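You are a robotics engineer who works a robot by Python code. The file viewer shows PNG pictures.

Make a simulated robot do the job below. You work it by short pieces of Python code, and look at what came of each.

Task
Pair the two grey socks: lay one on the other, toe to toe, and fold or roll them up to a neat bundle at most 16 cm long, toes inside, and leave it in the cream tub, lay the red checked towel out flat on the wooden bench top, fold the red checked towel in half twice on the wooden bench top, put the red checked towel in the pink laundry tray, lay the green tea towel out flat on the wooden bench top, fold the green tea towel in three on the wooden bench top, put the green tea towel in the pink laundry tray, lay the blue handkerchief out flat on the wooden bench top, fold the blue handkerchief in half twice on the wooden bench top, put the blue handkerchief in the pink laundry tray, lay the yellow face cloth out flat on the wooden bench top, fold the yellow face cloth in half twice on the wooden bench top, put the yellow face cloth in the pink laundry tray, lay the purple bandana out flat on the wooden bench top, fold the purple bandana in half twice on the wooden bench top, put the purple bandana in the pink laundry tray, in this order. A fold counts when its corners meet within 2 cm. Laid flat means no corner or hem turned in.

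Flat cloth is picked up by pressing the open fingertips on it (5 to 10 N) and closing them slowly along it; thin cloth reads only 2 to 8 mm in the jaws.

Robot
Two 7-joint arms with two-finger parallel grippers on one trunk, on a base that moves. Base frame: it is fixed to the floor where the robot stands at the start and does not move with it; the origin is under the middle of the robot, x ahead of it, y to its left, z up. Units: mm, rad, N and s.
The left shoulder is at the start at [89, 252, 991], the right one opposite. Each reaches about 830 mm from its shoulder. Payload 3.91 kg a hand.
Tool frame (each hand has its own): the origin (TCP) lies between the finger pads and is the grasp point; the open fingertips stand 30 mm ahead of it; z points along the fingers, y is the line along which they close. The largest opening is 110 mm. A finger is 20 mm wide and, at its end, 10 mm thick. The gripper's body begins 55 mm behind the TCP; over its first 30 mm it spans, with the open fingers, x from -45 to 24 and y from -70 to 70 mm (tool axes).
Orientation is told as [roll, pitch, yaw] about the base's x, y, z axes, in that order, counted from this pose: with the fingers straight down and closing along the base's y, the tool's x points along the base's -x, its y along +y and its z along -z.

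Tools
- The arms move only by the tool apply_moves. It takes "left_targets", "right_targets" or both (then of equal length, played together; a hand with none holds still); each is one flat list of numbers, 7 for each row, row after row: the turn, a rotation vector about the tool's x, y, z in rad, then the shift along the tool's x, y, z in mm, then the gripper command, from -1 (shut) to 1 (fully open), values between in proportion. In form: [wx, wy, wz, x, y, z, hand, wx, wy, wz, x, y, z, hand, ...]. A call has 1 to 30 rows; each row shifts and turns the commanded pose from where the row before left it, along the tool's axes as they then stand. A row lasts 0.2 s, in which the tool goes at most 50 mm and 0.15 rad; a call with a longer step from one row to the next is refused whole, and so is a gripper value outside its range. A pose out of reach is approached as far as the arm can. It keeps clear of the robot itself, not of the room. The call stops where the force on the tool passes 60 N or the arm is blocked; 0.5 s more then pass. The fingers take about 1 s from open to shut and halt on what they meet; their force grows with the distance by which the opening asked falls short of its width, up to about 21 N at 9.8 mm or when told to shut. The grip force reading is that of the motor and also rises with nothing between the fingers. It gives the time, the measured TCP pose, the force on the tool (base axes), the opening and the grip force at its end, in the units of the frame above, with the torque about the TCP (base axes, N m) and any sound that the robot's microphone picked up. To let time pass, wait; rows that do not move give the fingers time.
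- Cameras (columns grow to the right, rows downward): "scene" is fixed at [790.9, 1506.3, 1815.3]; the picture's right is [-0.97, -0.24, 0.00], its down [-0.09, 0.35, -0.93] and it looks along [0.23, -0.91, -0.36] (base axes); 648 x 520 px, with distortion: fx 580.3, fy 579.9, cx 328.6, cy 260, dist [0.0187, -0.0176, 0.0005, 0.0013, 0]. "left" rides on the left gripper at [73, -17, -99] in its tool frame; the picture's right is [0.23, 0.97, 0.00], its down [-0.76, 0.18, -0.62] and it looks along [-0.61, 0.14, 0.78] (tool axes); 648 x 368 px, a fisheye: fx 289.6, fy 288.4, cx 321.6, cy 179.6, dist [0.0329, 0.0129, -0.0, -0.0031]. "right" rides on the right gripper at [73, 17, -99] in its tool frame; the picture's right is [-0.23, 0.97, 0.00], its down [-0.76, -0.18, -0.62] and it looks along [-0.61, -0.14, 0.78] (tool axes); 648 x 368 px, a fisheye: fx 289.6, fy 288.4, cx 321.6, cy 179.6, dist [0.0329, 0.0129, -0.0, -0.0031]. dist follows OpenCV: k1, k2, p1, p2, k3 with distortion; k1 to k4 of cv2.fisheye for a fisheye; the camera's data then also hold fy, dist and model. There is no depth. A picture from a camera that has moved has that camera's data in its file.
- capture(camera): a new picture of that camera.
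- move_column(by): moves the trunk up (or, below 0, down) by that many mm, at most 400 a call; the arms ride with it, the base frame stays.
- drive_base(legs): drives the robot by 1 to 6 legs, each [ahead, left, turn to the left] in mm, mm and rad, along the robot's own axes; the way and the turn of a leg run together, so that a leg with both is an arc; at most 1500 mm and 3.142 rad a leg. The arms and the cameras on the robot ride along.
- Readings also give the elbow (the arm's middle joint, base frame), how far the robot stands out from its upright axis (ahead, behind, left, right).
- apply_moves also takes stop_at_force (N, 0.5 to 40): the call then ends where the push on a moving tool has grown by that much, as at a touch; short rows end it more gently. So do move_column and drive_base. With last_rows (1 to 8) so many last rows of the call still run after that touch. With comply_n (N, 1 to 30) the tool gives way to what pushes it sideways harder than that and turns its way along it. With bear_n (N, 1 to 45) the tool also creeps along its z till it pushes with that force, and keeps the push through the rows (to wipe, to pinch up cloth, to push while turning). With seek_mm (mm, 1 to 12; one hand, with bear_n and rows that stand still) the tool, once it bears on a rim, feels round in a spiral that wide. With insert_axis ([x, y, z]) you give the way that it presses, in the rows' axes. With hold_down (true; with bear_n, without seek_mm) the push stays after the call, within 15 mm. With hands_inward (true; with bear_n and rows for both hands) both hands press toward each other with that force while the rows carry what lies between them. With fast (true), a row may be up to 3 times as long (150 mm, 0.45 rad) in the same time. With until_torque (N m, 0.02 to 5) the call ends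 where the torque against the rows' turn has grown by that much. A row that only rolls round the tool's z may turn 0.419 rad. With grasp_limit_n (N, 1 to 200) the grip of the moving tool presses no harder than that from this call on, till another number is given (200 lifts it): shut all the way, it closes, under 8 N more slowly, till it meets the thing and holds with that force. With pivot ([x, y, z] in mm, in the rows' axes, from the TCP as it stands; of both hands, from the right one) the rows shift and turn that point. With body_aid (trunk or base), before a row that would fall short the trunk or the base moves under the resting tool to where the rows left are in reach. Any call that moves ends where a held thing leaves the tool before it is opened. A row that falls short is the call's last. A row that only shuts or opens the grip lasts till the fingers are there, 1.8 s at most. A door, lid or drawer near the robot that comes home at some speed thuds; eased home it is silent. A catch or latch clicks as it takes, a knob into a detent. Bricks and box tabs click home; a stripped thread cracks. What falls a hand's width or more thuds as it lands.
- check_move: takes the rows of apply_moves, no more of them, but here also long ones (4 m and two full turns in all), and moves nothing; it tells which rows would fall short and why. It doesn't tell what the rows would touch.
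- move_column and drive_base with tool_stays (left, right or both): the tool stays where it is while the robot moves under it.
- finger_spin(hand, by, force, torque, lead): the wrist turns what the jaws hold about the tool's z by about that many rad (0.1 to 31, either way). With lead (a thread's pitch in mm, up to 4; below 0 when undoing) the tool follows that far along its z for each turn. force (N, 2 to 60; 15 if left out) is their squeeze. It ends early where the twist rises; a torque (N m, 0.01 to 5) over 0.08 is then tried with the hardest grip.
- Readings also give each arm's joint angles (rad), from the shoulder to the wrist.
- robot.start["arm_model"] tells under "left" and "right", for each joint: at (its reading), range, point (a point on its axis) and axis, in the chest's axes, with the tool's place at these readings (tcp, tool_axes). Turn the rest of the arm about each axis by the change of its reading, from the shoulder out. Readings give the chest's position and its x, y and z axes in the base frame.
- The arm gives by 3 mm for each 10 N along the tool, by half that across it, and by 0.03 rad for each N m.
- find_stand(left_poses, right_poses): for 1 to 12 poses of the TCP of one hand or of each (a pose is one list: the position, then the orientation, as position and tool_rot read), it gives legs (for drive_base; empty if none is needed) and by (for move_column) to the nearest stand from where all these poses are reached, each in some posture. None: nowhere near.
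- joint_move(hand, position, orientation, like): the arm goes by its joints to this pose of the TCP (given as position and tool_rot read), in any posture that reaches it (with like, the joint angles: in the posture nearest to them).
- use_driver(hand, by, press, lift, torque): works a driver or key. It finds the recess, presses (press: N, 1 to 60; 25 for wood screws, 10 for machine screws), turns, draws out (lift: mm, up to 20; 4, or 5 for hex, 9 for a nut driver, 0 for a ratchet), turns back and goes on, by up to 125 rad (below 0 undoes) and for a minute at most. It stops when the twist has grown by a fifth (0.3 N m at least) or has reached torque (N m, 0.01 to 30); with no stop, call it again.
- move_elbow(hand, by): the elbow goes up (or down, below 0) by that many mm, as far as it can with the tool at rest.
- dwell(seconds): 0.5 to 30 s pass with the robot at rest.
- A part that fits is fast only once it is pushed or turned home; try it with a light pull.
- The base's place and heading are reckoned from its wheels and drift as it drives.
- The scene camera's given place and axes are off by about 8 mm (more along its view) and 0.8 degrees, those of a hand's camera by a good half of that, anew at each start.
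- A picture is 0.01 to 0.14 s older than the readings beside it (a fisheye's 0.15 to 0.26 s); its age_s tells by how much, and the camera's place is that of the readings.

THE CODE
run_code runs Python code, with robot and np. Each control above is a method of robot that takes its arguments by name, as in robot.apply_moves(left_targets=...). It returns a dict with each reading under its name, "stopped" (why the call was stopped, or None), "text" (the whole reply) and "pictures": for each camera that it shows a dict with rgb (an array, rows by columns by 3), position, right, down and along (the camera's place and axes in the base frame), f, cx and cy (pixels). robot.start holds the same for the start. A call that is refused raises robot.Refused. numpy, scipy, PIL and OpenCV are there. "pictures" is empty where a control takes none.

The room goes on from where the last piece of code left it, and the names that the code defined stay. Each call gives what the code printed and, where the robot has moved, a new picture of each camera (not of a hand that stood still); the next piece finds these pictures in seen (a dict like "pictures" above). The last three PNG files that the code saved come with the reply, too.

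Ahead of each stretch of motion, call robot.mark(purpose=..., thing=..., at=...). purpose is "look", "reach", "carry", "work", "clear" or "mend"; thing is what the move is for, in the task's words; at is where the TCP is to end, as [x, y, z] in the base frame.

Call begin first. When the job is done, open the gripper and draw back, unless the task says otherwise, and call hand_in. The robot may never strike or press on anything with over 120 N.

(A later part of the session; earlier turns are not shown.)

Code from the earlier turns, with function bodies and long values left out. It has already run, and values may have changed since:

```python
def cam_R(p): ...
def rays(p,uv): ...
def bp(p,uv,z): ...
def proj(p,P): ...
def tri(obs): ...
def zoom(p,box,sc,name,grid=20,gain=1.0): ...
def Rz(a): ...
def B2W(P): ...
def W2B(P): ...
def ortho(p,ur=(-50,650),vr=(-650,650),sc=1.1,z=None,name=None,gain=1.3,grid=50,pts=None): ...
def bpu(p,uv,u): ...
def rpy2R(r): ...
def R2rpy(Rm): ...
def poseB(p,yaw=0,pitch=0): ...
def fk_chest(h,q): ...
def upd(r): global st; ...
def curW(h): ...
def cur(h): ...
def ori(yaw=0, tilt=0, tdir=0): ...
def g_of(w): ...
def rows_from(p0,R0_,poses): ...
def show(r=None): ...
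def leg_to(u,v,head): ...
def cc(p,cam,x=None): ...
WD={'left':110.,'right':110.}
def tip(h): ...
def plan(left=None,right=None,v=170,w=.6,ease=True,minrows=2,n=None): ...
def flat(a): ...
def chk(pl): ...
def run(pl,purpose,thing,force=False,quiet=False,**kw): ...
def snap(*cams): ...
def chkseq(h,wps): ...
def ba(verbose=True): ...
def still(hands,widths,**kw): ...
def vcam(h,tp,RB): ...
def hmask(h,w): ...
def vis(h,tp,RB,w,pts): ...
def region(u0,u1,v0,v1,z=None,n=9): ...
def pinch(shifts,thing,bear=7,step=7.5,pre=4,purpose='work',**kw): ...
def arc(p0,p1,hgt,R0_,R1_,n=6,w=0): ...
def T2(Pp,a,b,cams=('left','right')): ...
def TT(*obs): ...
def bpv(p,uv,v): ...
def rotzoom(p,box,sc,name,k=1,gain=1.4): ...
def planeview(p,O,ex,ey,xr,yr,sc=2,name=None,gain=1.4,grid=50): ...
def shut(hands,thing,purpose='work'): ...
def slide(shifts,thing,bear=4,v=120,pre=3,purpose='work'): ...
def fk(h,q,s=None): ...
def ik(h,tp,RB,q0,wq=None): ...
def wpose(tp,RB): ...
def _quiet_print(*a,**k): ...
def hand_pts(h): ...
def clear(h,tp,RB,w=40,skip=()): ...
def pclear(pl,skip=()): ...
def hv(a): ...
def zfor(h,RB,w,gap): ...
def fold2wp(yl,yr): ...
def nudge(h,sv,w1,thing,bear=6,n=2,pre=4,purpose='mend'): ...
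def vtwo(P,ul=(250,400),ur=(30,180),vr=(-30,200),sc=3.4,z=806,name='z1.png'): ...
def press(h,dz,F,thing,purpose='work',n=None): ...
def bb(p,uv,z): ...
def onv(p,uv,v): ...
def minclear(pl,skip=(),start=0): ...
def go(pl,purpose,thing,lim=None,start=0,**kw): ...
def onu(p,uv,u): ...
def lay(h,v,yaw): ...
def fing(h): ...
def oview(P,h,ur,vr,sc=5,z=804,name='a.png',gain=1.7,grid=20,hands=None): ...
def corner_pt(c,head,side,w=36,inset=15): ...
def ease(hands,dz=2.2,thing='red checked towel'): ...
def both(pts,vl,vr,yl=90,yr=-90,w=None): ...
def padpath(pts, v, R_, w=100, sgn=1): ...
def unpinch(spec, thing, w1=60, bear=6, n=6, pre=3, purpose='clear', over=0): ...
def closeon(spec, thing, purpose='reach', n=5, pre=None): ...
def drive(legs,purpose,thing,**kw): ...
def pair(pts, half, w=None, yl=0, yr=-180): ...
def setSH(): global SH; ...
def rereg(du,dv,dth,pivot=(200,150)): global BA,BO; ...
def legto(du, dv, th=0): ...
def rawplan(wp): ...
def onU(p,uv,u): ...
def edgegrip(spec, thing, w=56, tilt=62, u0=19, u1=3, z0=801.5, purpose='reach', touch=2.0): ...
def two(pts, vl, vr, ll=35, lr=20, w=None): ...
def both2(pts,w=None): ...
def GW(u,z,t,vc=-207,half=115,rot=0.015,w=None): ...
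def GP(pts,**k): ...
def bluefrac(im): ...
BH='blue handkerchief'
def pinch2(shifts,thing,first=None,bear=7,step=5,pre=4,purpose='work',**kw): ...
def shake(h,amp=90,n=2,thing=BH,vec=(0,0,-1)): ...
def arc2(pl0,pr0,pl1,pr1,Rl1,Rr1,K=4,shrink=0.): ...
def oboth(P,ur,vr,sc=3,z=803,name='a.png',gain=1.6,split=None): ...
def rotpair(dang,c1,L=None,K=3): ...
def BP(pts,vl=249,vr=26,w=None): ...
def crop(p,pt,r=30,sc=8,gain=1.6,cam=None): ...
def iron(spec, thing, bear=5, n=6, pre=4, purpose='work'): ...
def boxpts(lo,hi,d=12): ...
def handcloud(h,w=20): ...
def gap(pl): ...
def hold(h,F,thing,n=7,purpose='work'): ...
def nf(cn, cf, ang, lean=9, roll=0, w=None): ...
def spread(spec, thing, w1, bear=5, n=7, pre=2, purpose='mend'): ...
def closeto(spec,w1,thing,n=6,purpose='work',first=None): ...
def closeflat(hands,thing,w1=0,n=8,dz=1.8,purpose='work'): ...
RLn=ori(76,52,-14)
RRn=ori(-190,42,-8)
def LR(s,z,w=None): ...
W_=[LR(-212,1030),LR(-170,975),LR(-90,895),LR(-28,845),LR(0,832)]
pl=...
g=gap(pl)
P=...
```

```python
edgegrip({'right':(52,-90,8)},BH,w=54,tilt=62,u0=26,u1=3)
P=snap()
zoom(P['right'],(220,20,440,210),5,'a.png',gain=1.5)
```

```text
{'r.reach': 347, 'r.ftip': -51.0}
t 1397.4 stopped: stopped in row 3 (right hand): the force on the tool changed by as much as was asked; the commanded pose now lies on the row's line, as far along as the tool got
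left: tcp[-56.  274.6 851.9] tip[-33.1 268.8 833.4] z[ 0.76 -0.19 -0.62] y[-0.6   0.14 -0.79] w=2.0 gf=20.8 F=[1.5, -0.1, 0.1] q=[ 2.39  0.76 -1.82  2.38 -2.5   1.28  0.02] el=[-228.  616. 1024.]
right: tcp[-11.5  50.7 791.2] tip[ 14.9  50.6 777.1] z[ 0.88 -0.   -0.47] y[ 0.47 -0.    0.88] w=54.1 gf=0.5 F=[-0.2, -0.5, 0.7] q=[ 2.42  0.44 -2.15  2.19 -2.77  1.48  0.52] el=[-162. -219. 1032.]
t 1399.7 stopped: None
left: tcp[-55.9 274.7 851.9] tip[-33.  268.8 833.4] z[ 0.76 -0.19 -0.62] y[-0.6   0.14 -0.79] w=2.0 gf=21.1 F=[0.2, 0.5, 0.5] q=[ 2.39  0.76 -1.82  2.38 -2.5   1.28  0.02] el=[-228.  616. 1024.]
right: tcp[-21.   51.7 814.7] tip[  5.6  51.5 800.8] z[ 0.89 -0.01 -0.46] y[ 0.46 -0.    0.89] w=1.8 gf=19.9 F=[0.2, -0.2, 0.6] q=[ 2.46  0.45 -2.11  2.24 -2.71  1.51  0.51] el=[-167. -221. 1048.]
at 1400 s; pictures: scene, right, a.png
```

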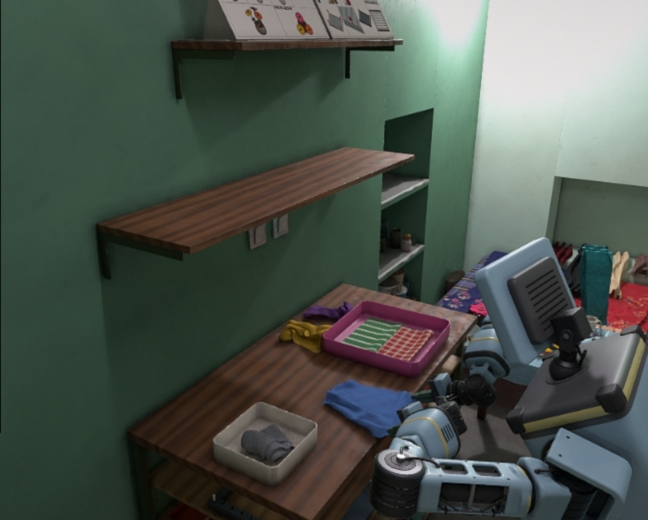

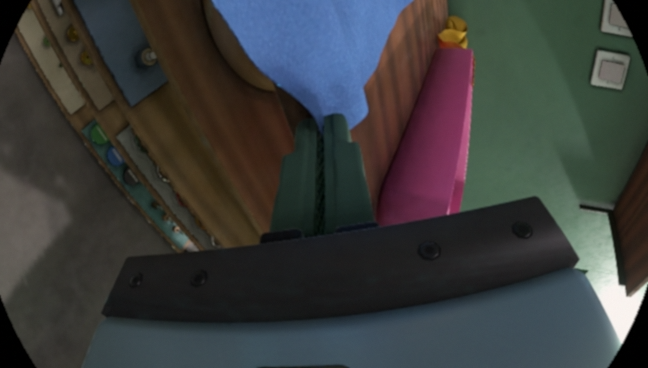

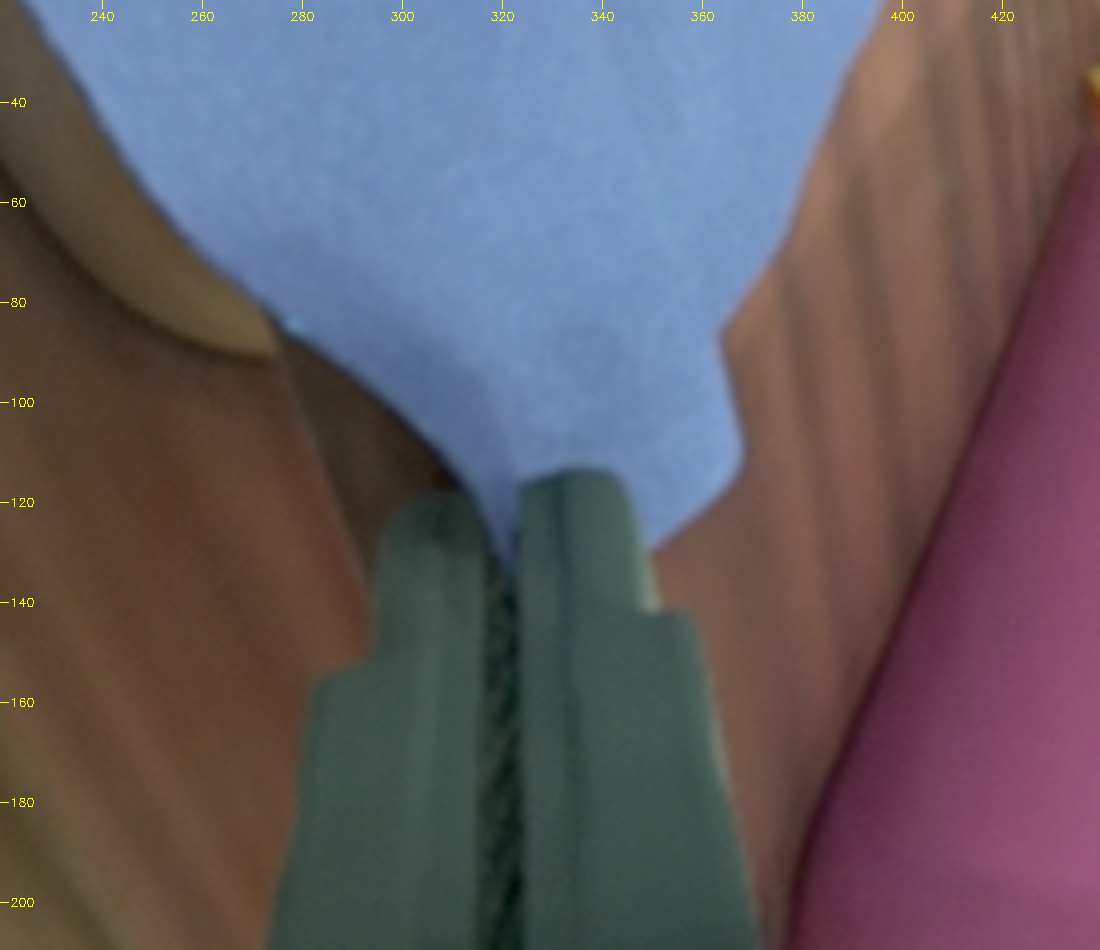

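```python
L=[((-25,270,870),ori(80,48,-10),None),((-30,272,980),ori(88,34,0),None),((-38,272,1075),ori(90,22,0),None)]
Rr=[((0,51,850),ori(-90,55,0),None),((-22,48,975),ori(-90,36,0),None),((-38,46,1075),ori(-90,22,0),None)]
pl=plan(left=L,right=Rr,v=170);print(gap(pl))
go(pl,'mend',BH,lim=dict(ftip=-40))
P=snap()
zoom(P['scene'],(360,250,500,420),6,'c.png',gain=1.5)
```

```text
[43, 40, 36, 34, 33, 33, 33, 34, 36, 36]
{'l.reach': 476, 'l.ftip': 31.0, 'r.reach': 479, 'r.ftip': 0.2}
rows 10
t 1402.2 stopped: None
left: tcp[ -46.4  270.8 1102.5] tip[ -35.1  270.6 1074.7] z[ 0.38 -0.01 -0.93] y[-0.93  0.   -0.38] w=2.0 gf=20.6 F=[-0.6, -1.1, -0.4] q=[ 2.76  0.49 -1.41  1.64 -1.4   1.79 -0.4 ] el=[-224.  538. 1157.]
right: tcp[ -45.6   43.8 1102.1] tip[ -34.4   43.9 1074.3] z[ 0.37  0.01 -0.93] y[0.93 0.   0.37] w=1.8 gf=20.3 F=[0.3, -0.2, 0.2] q=[ 2.78  0.48 -1.43  1.63 -1.38  1.78 -0.37] el=[-216. -225. 1162.]
at 1403 s; pictures: scene, right, left, c.png
```

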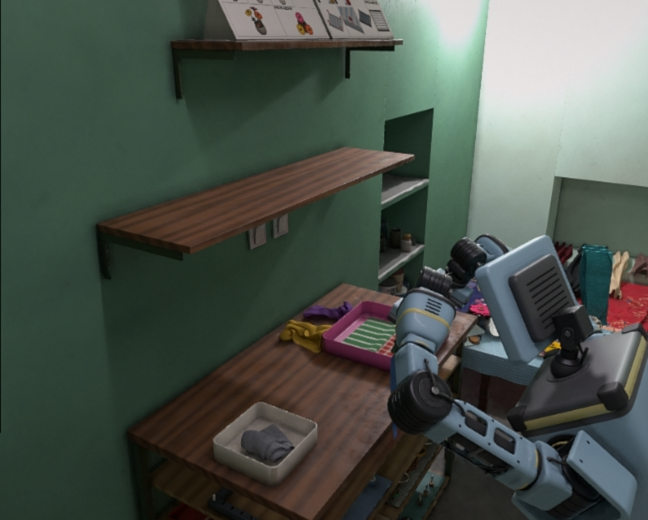

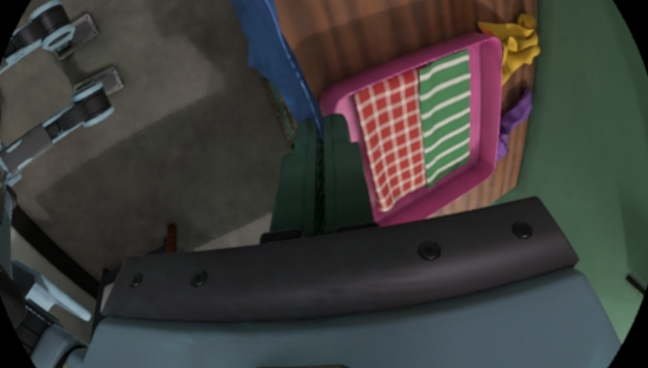

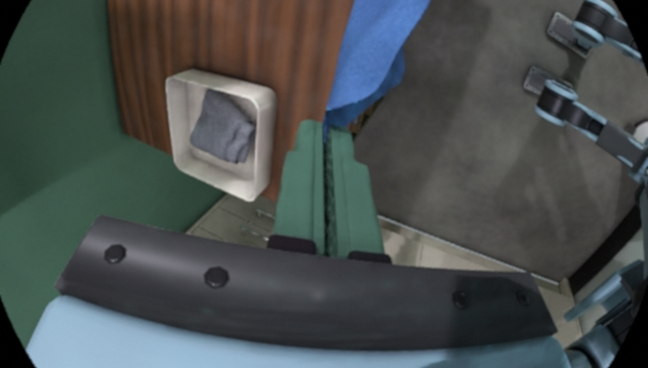

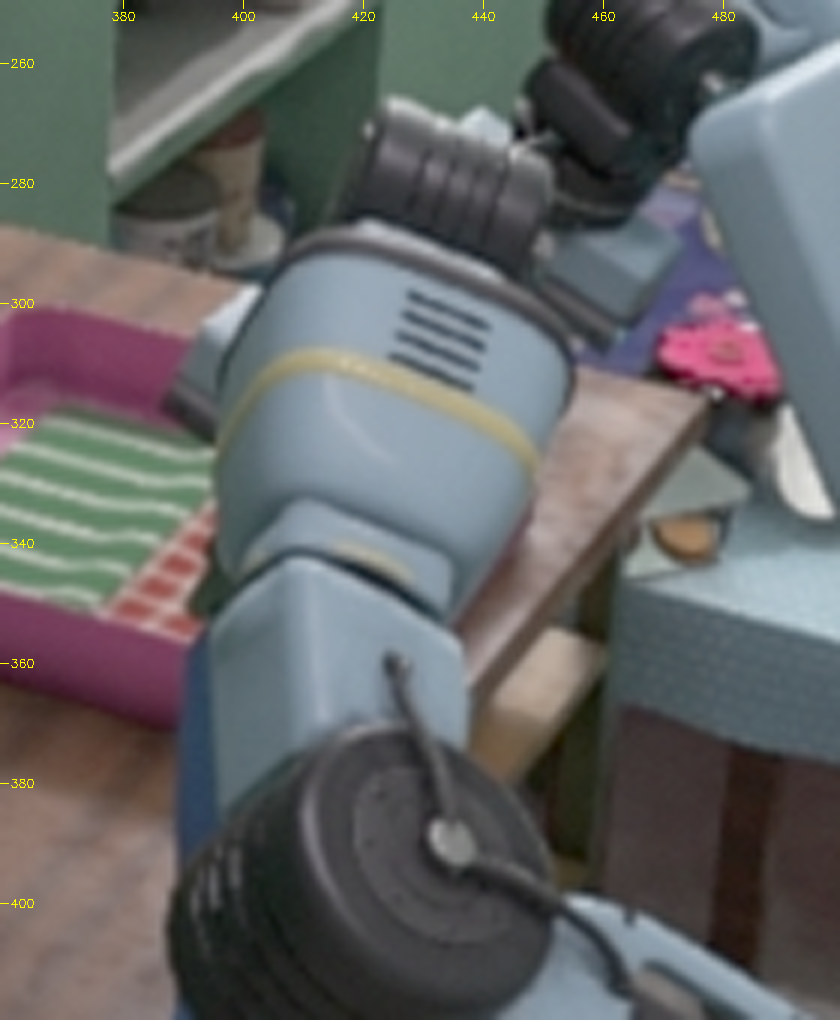

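```python
pl=plan(**both([(-42,980,20),(-36,895,18),(15,868,16),(105,868,14)],275,42),v=170);print(gap(pl))
go(pl,'work',BH)
drive([legto(-125,0)],'work',BH)
P=snap()
oboth(P,(-20,340),(-30,350),sc=2.7,z=802,name='a.png')
```

```text
[38, 40, 42, 43, 43, 43, 43, 43, 43, 43, 43, 43]
{'l.reach': 550, 'r.reach': 551}
rows 12
t 1407.4 stopped: None
left: tcp[ 92.6 276.3 896.9] tip[ 99.8 276.5 867.8] z[ 0.24  0.01 -0.97] y[-0.97 -0.   -0.24] w=2.0 gf=20.4 F=[1.6, -0.2, -0.5] q=[ 2.39  0.36 -1.61  1.27 -1.61  1.5  -0.67] el=[-167.  496. 1057.]
right: tcp[ 94.6  42.5 898.2] tip[101.7  42.4 869.1] z[ 0.24 -0.   -0.97] y[ 0.97 -0.    0.24] w=1.8 gf=20.1 F=[0.2, 0.6, -0.1] q=[ 2.41  0.35 -1.64  1.26 -1.58  1.49 -0.64] el=[-157. -183. 1059.]
base offset [-125.3   -1.2] heading -0.002 dz 3
t 1409.4 stopped: None
left: tcp[255.3 272.2 897. ] tip[262.7 272.2 867.9] z[ 0.24  0.   -0.97] y[-0.97  0.   -0.24] w=2.0 gf=21.1 F=[-0.2, 0.3, 0.3] q=[ 2.39  0.36 -1.61  1.27 -1.61  1.5  -0.67] el=[  -2.  496. 1051.]
right: tcp[255.9  37.1 898. ] tip[263.   37.  868.8] z[ 0.24 -0.   -0.97] y[ 0.97 -0.01  0.24] w=1.8 gf=20.3 F=[0.5, -0.2, 0.3] q=[ 2.41  0.35 -1.64  1.26 -1.58  1.49 -0.64] el=[  -2. -186. 1058.]
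at 1409 s; pictures: scene, right, left, a.png
```

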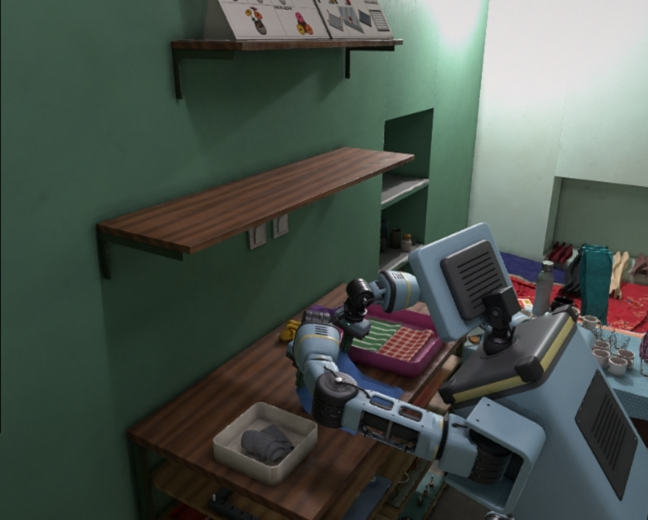

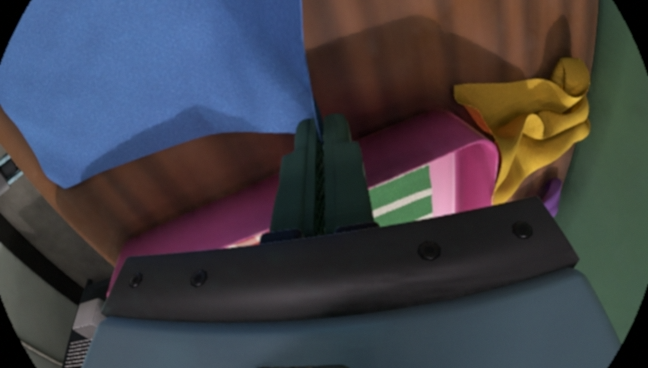

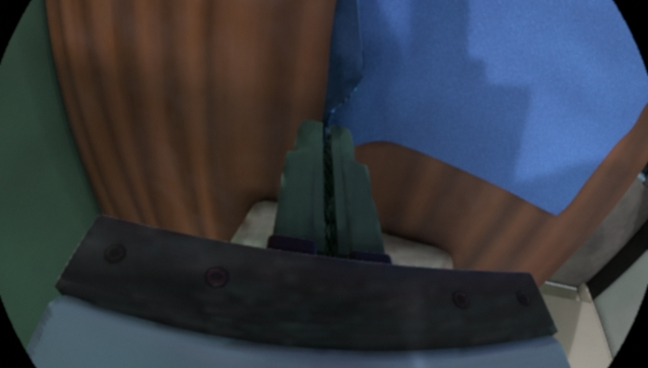

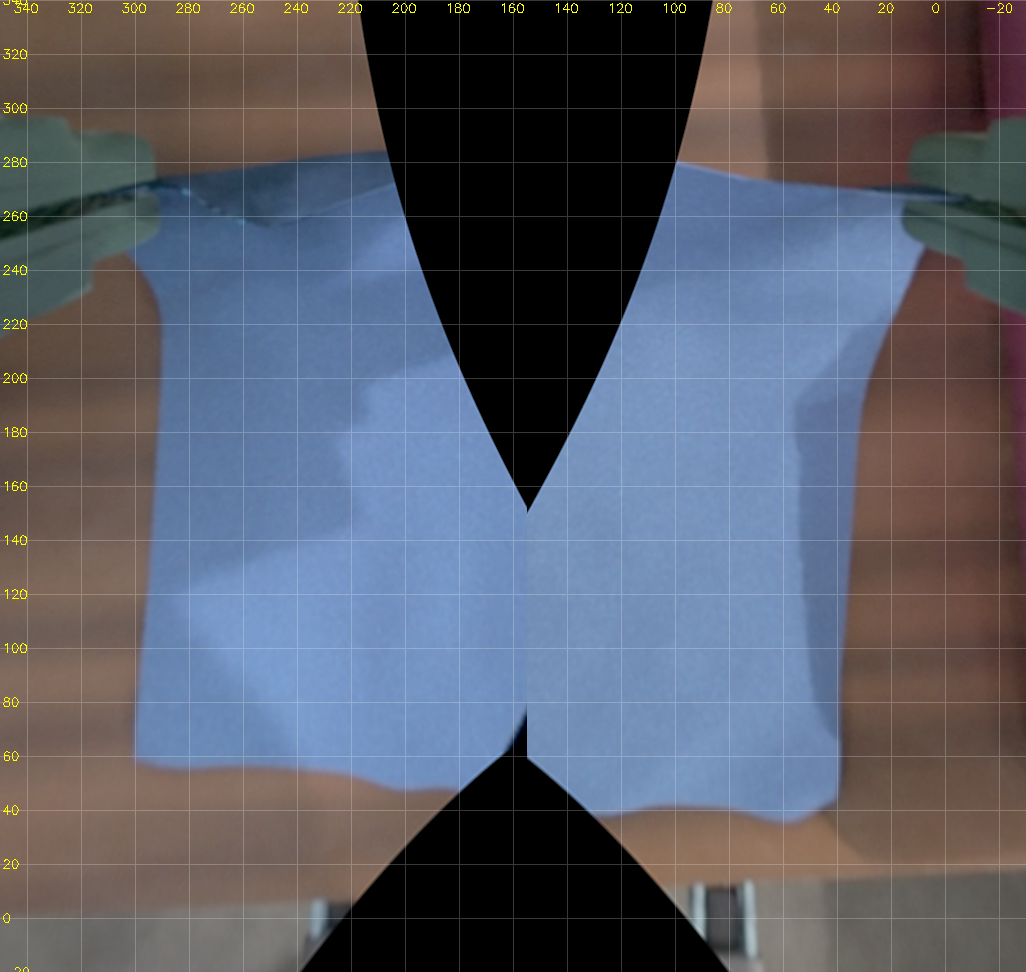

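```python
c0=[B2W(np.array(p,float)) for p in((58,300,802),(35,39,802))]
rereg(0.7,1.5,0.0386,pivot=(10,150))
cl,cr=[W2B(p) for p in c0];print(cl,cr,tip('left'),tip('right'))
d=cl-cr;ang=np.degrees(np.arctan2(d[1],d[0]))-90;e1=hv(ang);e2=hv(ang+90);print(ang)
def FB(s,z,t,w=None,dl=26,dr=11):
    a=cl+e1*(dl+s)-e2*11;b=cr+e1*(dr+s)+e2*16
    return ((a[0],a[1],z),ori(90+ang,t,ang),w),((b[0],b[1],z),ori(-90+ang,t,ang),w)
W_=[FB(160,895,15),FB(110,905,20),FB(55,878,30),FB(15,838,38),FB(3,822,40)]
pl=plan(left=[x[0] for x in W_],right=[x[1] for x in W_],v=120);print(gap(pl),chk(pl))
go(pl,'work',BH)
P=snap()
oboth(P,(-20,260),(-30,350),sc=2.7,z=803,name='a.png')
```

```text
base offset [-125.8   13.4] heading -0.041 dz 3
[ 62.99544349 296.56405756 802.        ] [ 29.94047751  36.64605275 802.        ] [266.4217398  260.91703618 867.91062273] [257.66665973  25.81642044 868.84565689]
-7.2476613844438305
[44, 45, 45, 45, 45, 45, 45, 45, 45, 45, 45, 45] every row is in reach
{'l.reach': 545, 'l.bench': 46, 'l.ftip': 14.6, 'r.reach': 546, 'r.ftip': 14.6, 'r.trayL': 54}
rows 12
t 1412.2 stopped: None
left: tcp[ 71.3 283.4 844.4] tip[ 90.4 281.  821.3] z[ 0.63 -0.08 -0.77] y[-0.76  0.1  -0.64] w=2.0 gf=20.3 F=[0.7, -0.2, 0.0] q=[ 2.34  0.74 -1.73  2.42 -2.24  1.49  0.08] el=[ -35.  603. 1024.]
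right: tcp[ 27.7  53.1 845.2] tip[ 46.8  50.7 822.2] z[ 0.64 -0.08 -0.77] y[ 0.76 -0.1   0.64] w=1.8 gf=19.3 F=[0.1, -0.3, 0.0] q=[ 2.46  0.47 -1.81  2.42 -2.13  1.64  0.5 ] el=[ -29. -224. 1064.]
at 1412 s; pictures: scene, right, left, a.png
```

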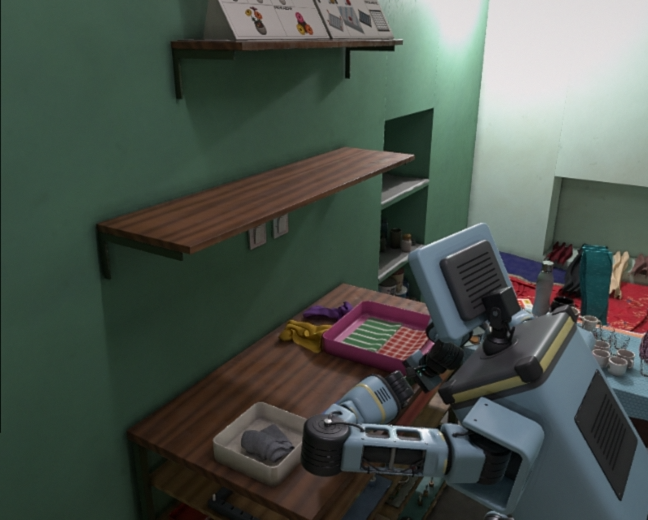

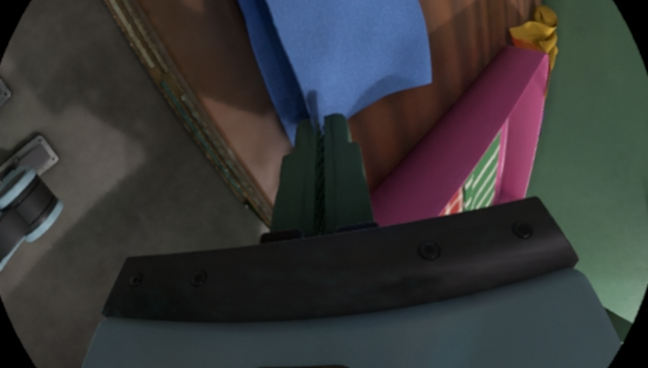

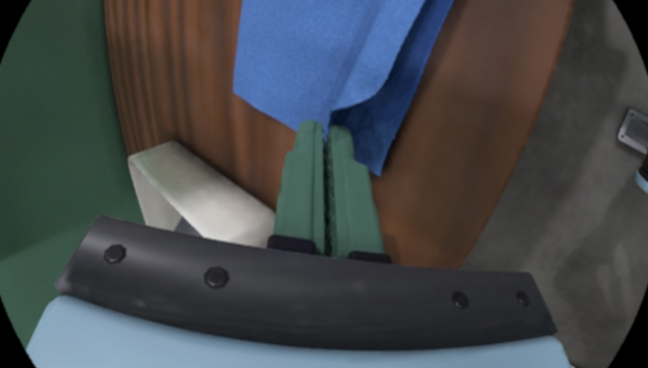

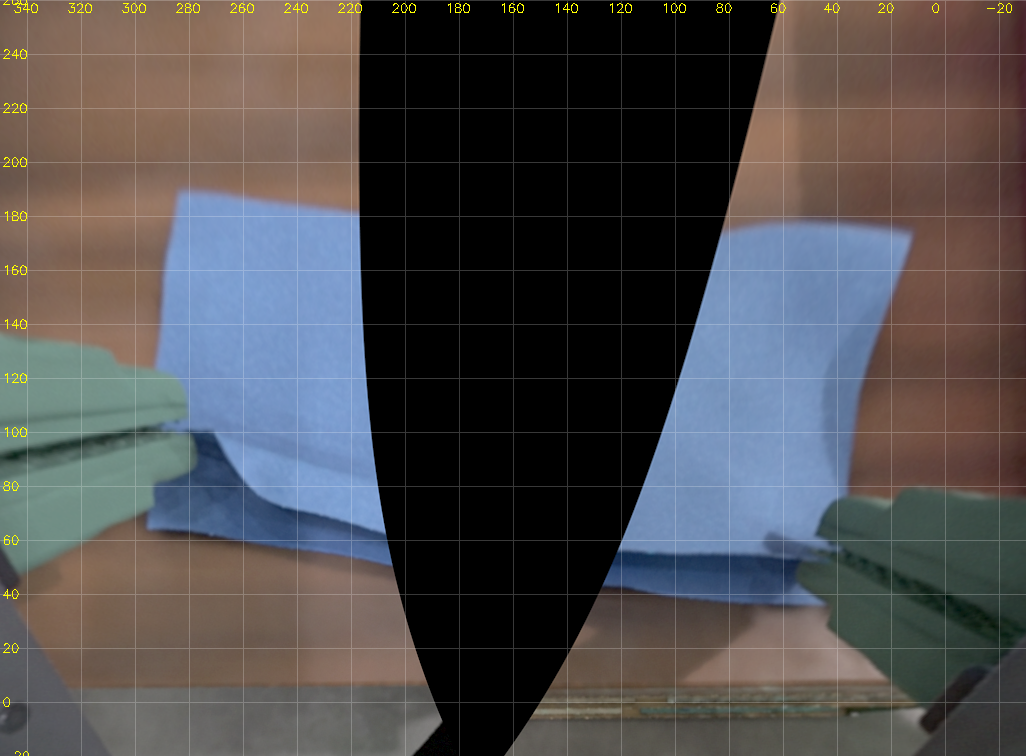

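```python
W_=[FB(0,817,41,dl=20,dr=11),FB(0,818,41,w=15,dl=19,dr=10),FB(-22,822,38,w=18,dl=19,dr=10),FB(-30,850,28,w=24,dl=19,dr=10),FB(20,905,12,w=30,dl=19,dr=10)]
pl=plan(left=[x[0] for x in W_],right=[x[1] for x in W_],v=90);print(chk(pl))
go(pl,'clear',BH)
P=snap()
oboth(P,(-20,260),(-30,350),sc=2.7,z=803,name='a.png')
```

```text
every row is in reach
{'l.reach': 400, 'l.bench': 46, 'l.ftip': 6.6, 'r.reach': 392, 'r.ftip': 6.6}
rows 10
t 1415.1 stopped: None
left: tcp[ 95.2 282.3 934.7] tip[101.3 281.6 905.3] z[ 0.21 -0.02 -0.98] y[-0.97  0.12 -0.21] w=29.4 gf=0.1 F=[0.3, 0.5, 0.2] q=[ 2.49  0.65 -1.52  1.97 -1.47  1.62 -0.34] el=[ -28.  580. 1077.]
right: tcp[ 56.3  50.1 933.7] tip[ 62.5  49.2 904.4] z[ 0.21 -0.03 -0.98] y[ 0.97 -0.12  0.21] w=29.8 gf=0.1 F=[0.3, -0.3, 0.5] q=[ 2.51  0.54 -1.52  2.02 -1.45  1.65 -0.  ] el=[ -45. -246. 1088.]
at 1415 s; pictures: scene, right, left, a.png
```

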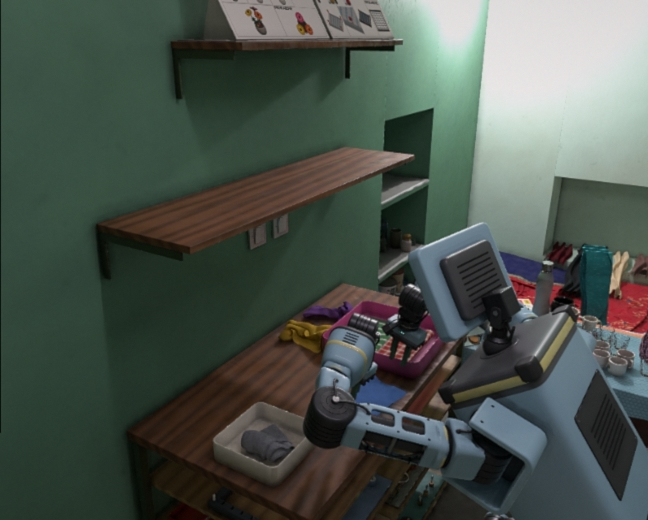

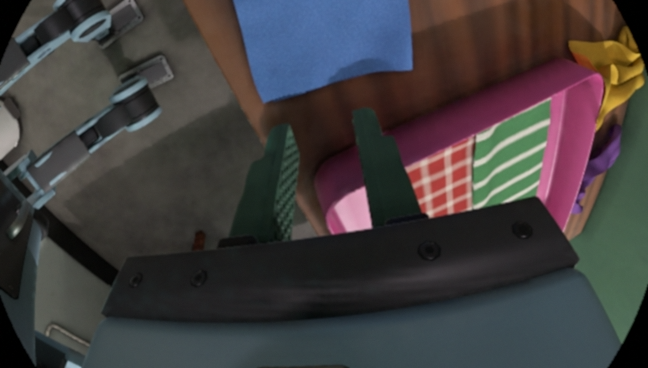

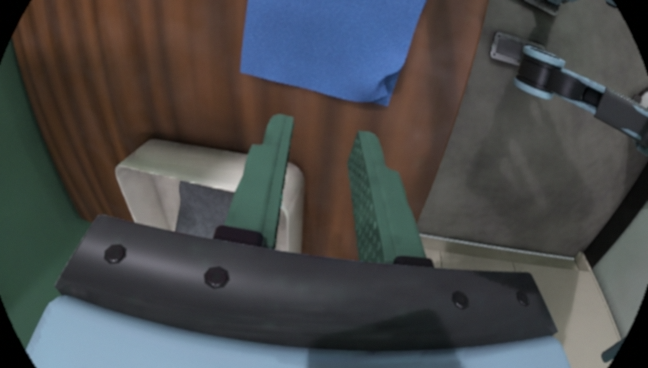

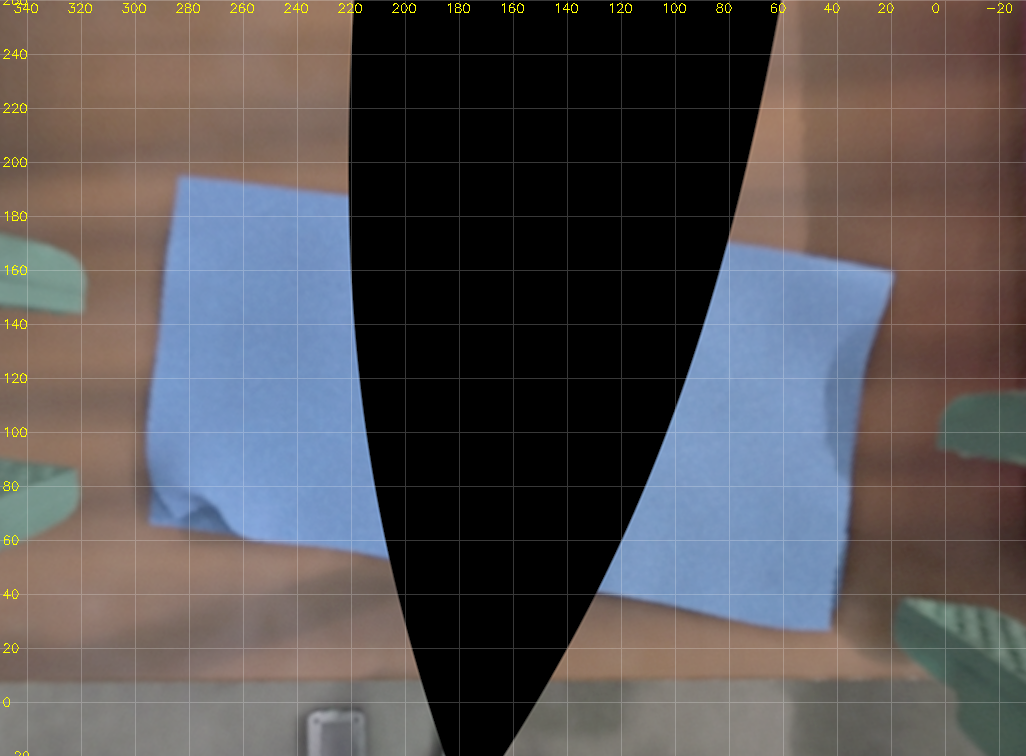

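```python
upd(robot.dwell(seconds=1.0))
pl=plan(left=[((108,235,885),ori(130,4,0),70),((113,165,835),ori(172.5,0,0),96),((113,160,807),ori(172.5,0,0),96)],right=[((45,-20,925),ori(-90,18,0),40),((30,-55,935),ori(-90,24,0),48),((25,-60,935),ori(-90,26,0),48)],v=160,w=.85);g=gap(pl);print(g)
def twirl(h,dang,sv,thing,bear=3.5,n=13,pre=4,purpose='work'):
    p0,R0_=cur(h);e=np.minimum(1,np.minimum(np.arange(n)+.7,n-np.arange(n)-.3)/2);s=np.cumsum(e)/e.sum();g=g_of(WD[h])
    poses=[(p0,R0_,g)]*pre+[(p0+np.array(sv,float)*x,Rz(np.radians(dang*x))@R0_,g) for x in s]
    rows=rows_from(p0,R0_,poses);robot.mark(purpose=purpose,thing=thing,at=flat(B2W(poses[-1][0])))
    upd(robot.apply_moves(**{h+'_targets':flat(rows)},bear_n=bear));show()
if min(g)>15:
    go(pl,'reach',BH,quiet=True)
    twirl('left',-82.5,(0,0,0),BH)
    P=snap()
    oview(P,'left',(-60,280),(40,300),sc=3,z=803,name='a.png',gain=1.6)
    zoom(P['scene'],(300,340,440,440),7,'c.png',gain=1.5)
```

```text
[47, 50, 55, 60, 66, 81, 100, 96, 97, 98, 95, 96, 99, 101]
{'l.reach': 488, 'l.ftip': 6.0, 'r.trayL': 59, 'r.reach': 390}
t 1423.1 stopped: None
left: tcp[112.4 161.7 832.9] tip[112.4 161.6 802.9] z[ 0.   -0.01 -1.  ] y[-1. -0.  0.] w=96.3 gf=0.0 F=[0.1, -1.0, 4.5] q=[ 2.3   0.26 -1.63  1.59 -1.47  1.53 -0.2 ] el=[  23.  458. 1025.]
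right: tcp[ 11.1 -59.8 962.3] tip[ 24.2 -59.8 935.3] z[ 0.44 -0.   -0.9 ] y[ 0.9  -0.    0.44] w=47.7 gf=0.1 F=[-0.6, 0.4, 0.1] q=[ 2.58  0.98 -1.45  2.4  -1.54  1.63 -0.18] el=[-139. -356. 1081.]
at 1423 s; pictures: scene, right, left, a.png, c.png
```

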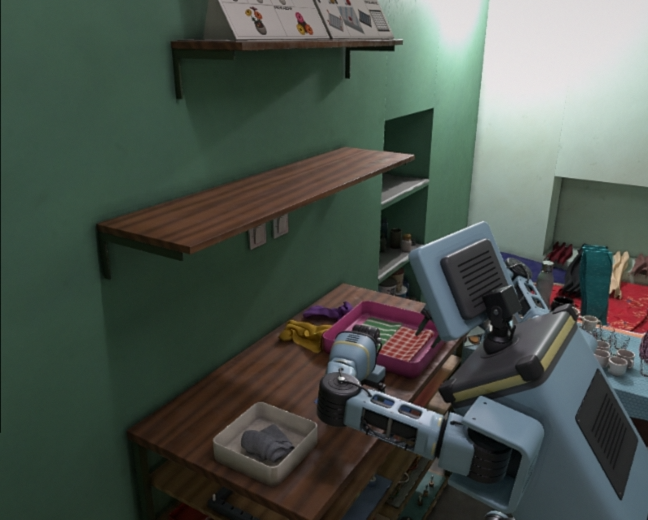

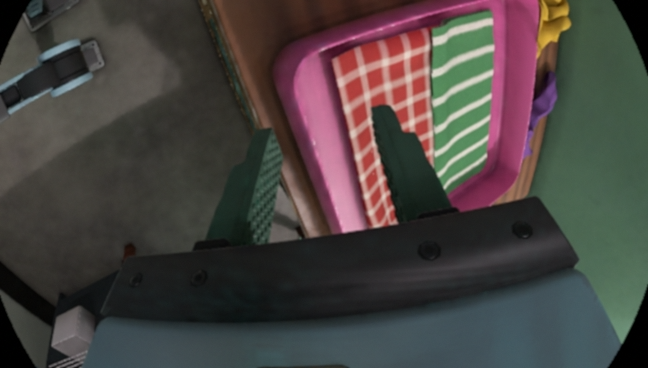

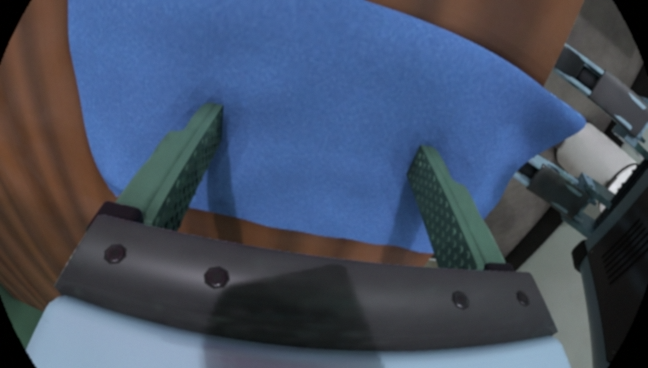

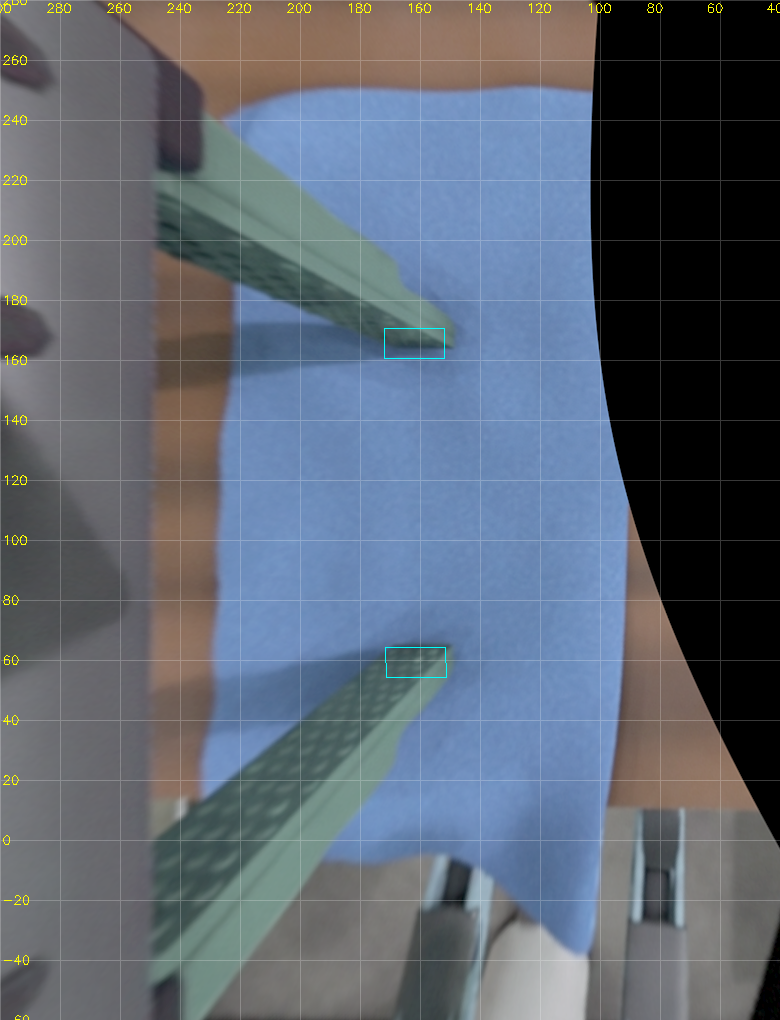

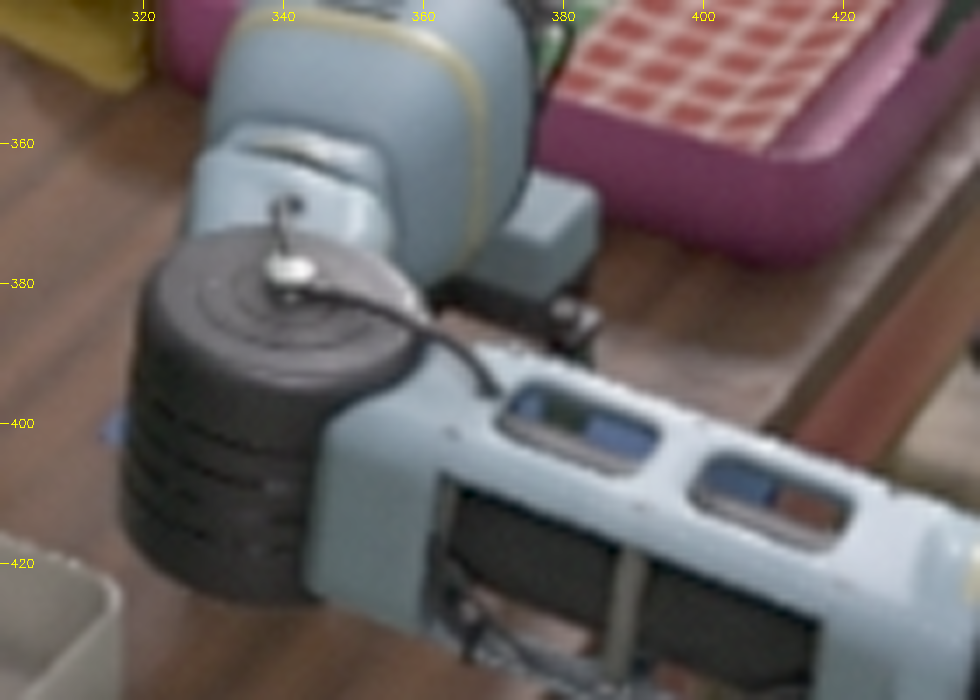

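```python
go(plan(left=[((112,163,830),None,90),((95,215,880),ori(90,12,-40),60)],v=170),'clear',BH,quiet=True)
drive([legto(-220,0)],'reach',BH)
def TW(u,z,t,vl,vr,l=28,w=None,ul=0,ur=0):
    d=two([(u,z,t)],vl,vr,ll=l,lr=l,w=w);a=d['left'][0];b=d['right'][0]
    return ((u+ul,vl,z),a[1],w),((u+ur,vr,z),b[1],w)
W_=[TW(-35,870,40,228,60,w=50),TW(-40,828,56,214,104,w=48)]
pl=plan(left=[x[0] for x in W_],right=[x[1] for x in W_],v=150,w=.7);print(gap(pl),chk(pl),minclear(pl))
W_=[TW(3,798,60,210,110,w=48)]
pl2=plan(left=[x[0] for x in W_],right=[x[1] for x in W_],v=150,w=.7);print(gap(pl2)[-1],chk(pl2),minclear(pl2))
```

```text
{'l.reach': 486, 'l.ftip': 11.3}
base offset [-217.2    2.5] heading 0.006 dz 4
t 1426.1 stopped: None
left: tcp[ -4.7 225.4 905. ] tip[  0.3 221.5 875.7] z[ 0.17 -0.13 -0.98] y[-0.99 -0.05 -0.16] w=59.7 gf=0.0 F=[0.2, 0.2, -0.4] q=[ 2.4   0.52 -1.51  1.92 -1.5   1.51 -0.13] el=[-116.  549. 1060.]
right: tcp[-72.8 -56.7 962. ] tip[-59.8 -56.2 935. ] z[ 0.44  0.02 -0.9 ] y[0.9  0.03 0.44] w=47.7 gf=0.1 F=[0.1, 0.2, -0.7] q=[ 2.58  0.98 -1.45  2.4  -1.54  1.63 -0.18] el=[-212. -357. 1078.]
[110, 110, 108, 104, 102, 101, 75, 53, 46] left hand would fall short: row 7, 8, 9 (row 7: joint 4 at its end (1 is at the shoulder); short by 17.0 mm and 0.122 rad; the last pose is in reach with the trunk moved by 50.0 mm; with body_aid the robot looks for a place from which the rows are in reach)
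right hand would fall short: row 7, 8, 9 (row 7: joint 4 at its end (1 is at the shoulder); short by 30.0 mm and 0.14 rad; the last pose is in reach with the trunk moved by 50.0 mm; with body_aid the robot looks for a place from which the rows are in reach) {('left', 'reach'): 403, ('left', 'ftip'): -3.8, ('right', 'reach'): 285, ('right', 'ftip'): -3.8}
36 left hand would fall short: row 8, 9 (row 8: joint 5 at its end (1 is at the shoulder); short by 4.0 mm and 0.035 rad; another posture of the arm reaches the last pose; with body_aid the robot looks for a place from which the rows are in reach)
right hand would fall short: row 4, 5, 6, 7, 8 (row 4: joint 4 at its end (1 is at the shoulder); short by 15.0 mm and 0.052 rad; another posture of the arm reaches the last pose; with body_aid the robot looks for a place from which the rows are in reach) {('left', 'reach'): 405, ('left', 'bench'): 59, ('left', 'ftip'): -34.8, ('right', 'reach'): 282, ('right', 'bench'): 59, ('right', 'ftip'): -34.8}
at 1426 s; pictures: scene, right, left
```

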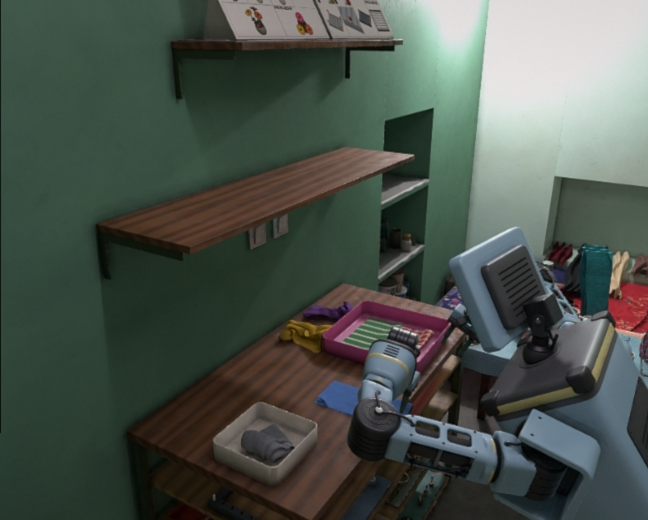

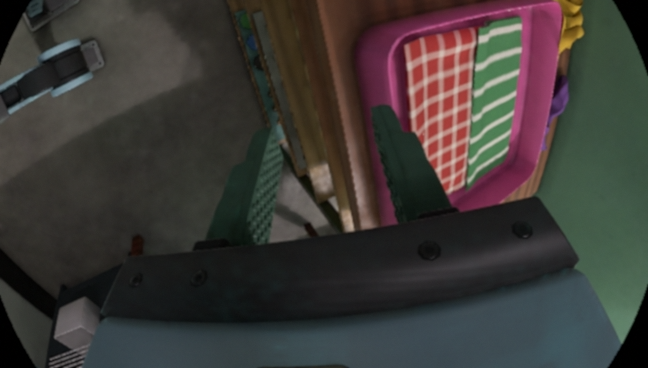

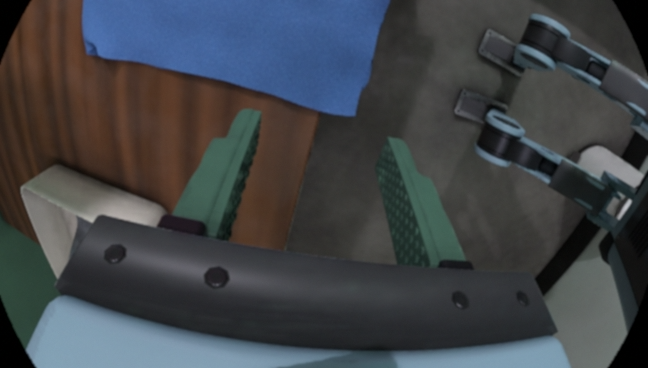

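```python
P=snap()
oview(P,'left',(-60,280),(60,300),sc=3,z=803,name='a.png',gain=1.6)
for t,l,ua in((52,24,-22),(50,22,-22),(55,22,-18),(46,24,-20),(55,20,-20)):
    W_=[TW(-15,870,35,228,70,l=l,w=50),TW(ua,818,t-4,214,106,l=l,w=48),TW(3,798,t,210,110,l=l,w=48)]
    pl=plan(left=[x[0] for x in W_],right=[x[1] for x in W_],v=150,w=.7);print(t,l,min(gap(pl)),[x[:90] for x in chk(pl).split('\n')],minclear(pl))
```

```text
52 24 16 ['every row is in reach'] {('left', 'reach'): 406, ('left', 'ftip'): -32.3, ('right', 'reach'): 295, ('right', 'ftip'): -32.3}
50 22 6 ['every row is in reach'] {('left', 'reach'): 406, ('left', 'ftip'): -31.5, ('right', 'reach'): 296, ('right', 'ftip'): -31.5}
55 22 6 ['every row is in reach'] {('left', 'reach'): 406, ('left', 'ftip'): -33.0, ('right', 'reach'): 295, ('right', 'ftip'): -33.0}
46 24 16 ['every row is in reach'] {('left', 'reach'): 406, ('left', 'ftip'): -30.3, ('right', 'reach'): 295, ('right', 'ftip'): -30.3}
55 20 2 ['every row is in reach'] {('left', 'reach'): 406, ('left', 'ftip'): -32.8, ('right', 'reach'): 296, ('right', 'ftip'): -32.8}
at 1426 s; pictures: scene, a.png
```

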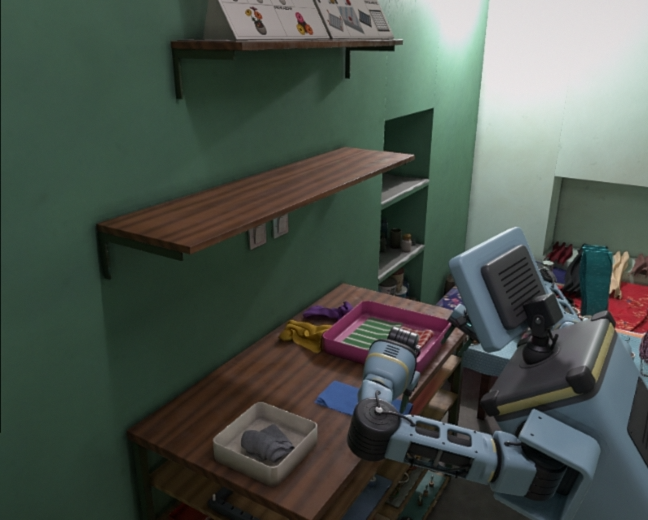

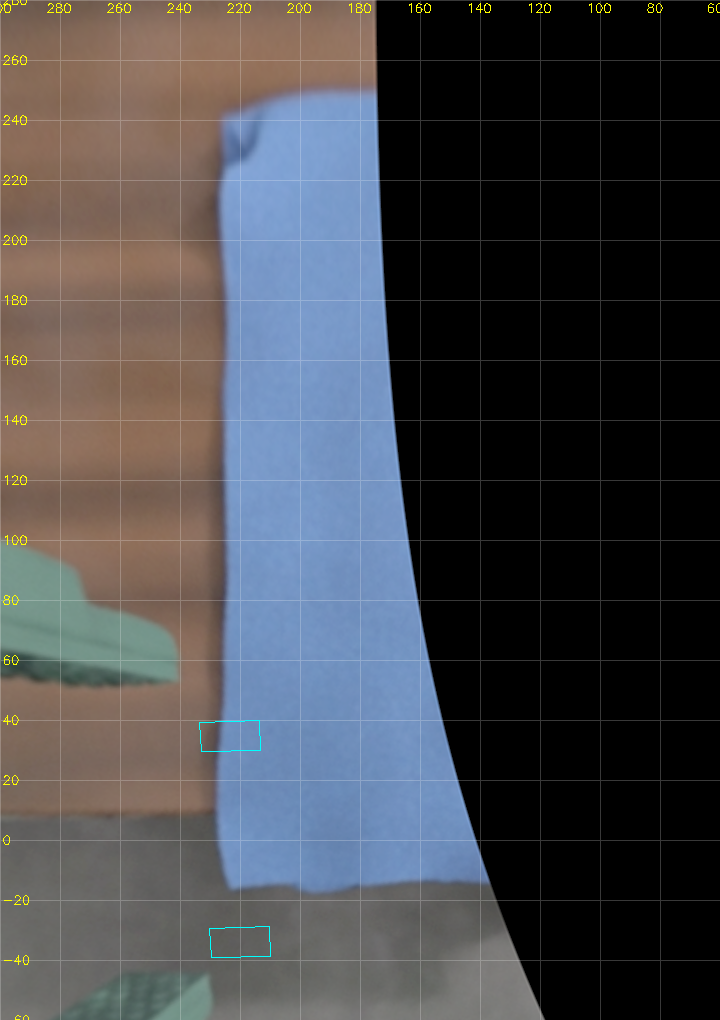

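```python
W_=[TW(-15,870,35,228,70,l=25,w=50),TW(-24,816,50,216,104,l=25,w=48),TW(1,798,54,209,110,l=25,w=48)]
pl=plan(left=[x[0] for x in W_],right=[x[1] for x in W_],v=130,w=.7);print(gap(pl))
go(pl,'reach',BH,lim=dict(ftip=-40))
P=snap()
zoom(P['left'],(180,0,460,230),4,'a.png',gain=1.5);zoom(P['right'],(180,0,460,230),4,'b.png',gain=1.5)
```

```text
[108, 103, 95, 88, 82, 78, 69, 47, 31, 22, 20]
{'l.reach': 407, 'l.ftip': -33.0, 'r.reach': 295, 'r.ftip': -33.0}
rows 11
t 1428.8 stopped: None
left: tcp[-22.3 222.6 815.2] tip[ -0.2 209.9 799.3] z[ 0.74 -0.42 -0.53] y[-0.58 -0.   -0.81] w=48.3 gf=0.0 F=[0.0, -0.9, -0.7] q=[ 2.    0.75 -1.69  2.42 -2.85  1.2   0.13] el=[-156.  610.  940.]
right: tcp[-21.6  97.2 813.8] tip[  0.5 109.9 797.8] z[ 0.73  0.42 -0.53] y[0.59 0.   0.81] w=48.7 gf=0.2 F=[0.1, -0.6, -0.2] q=[ 2.01  0.69 -1.71  2.4  -2.86  1.24  0.15] el=[-137. -287.  945.]
at 1429 s; pictures: scene, right, left, a.png, b.png
```

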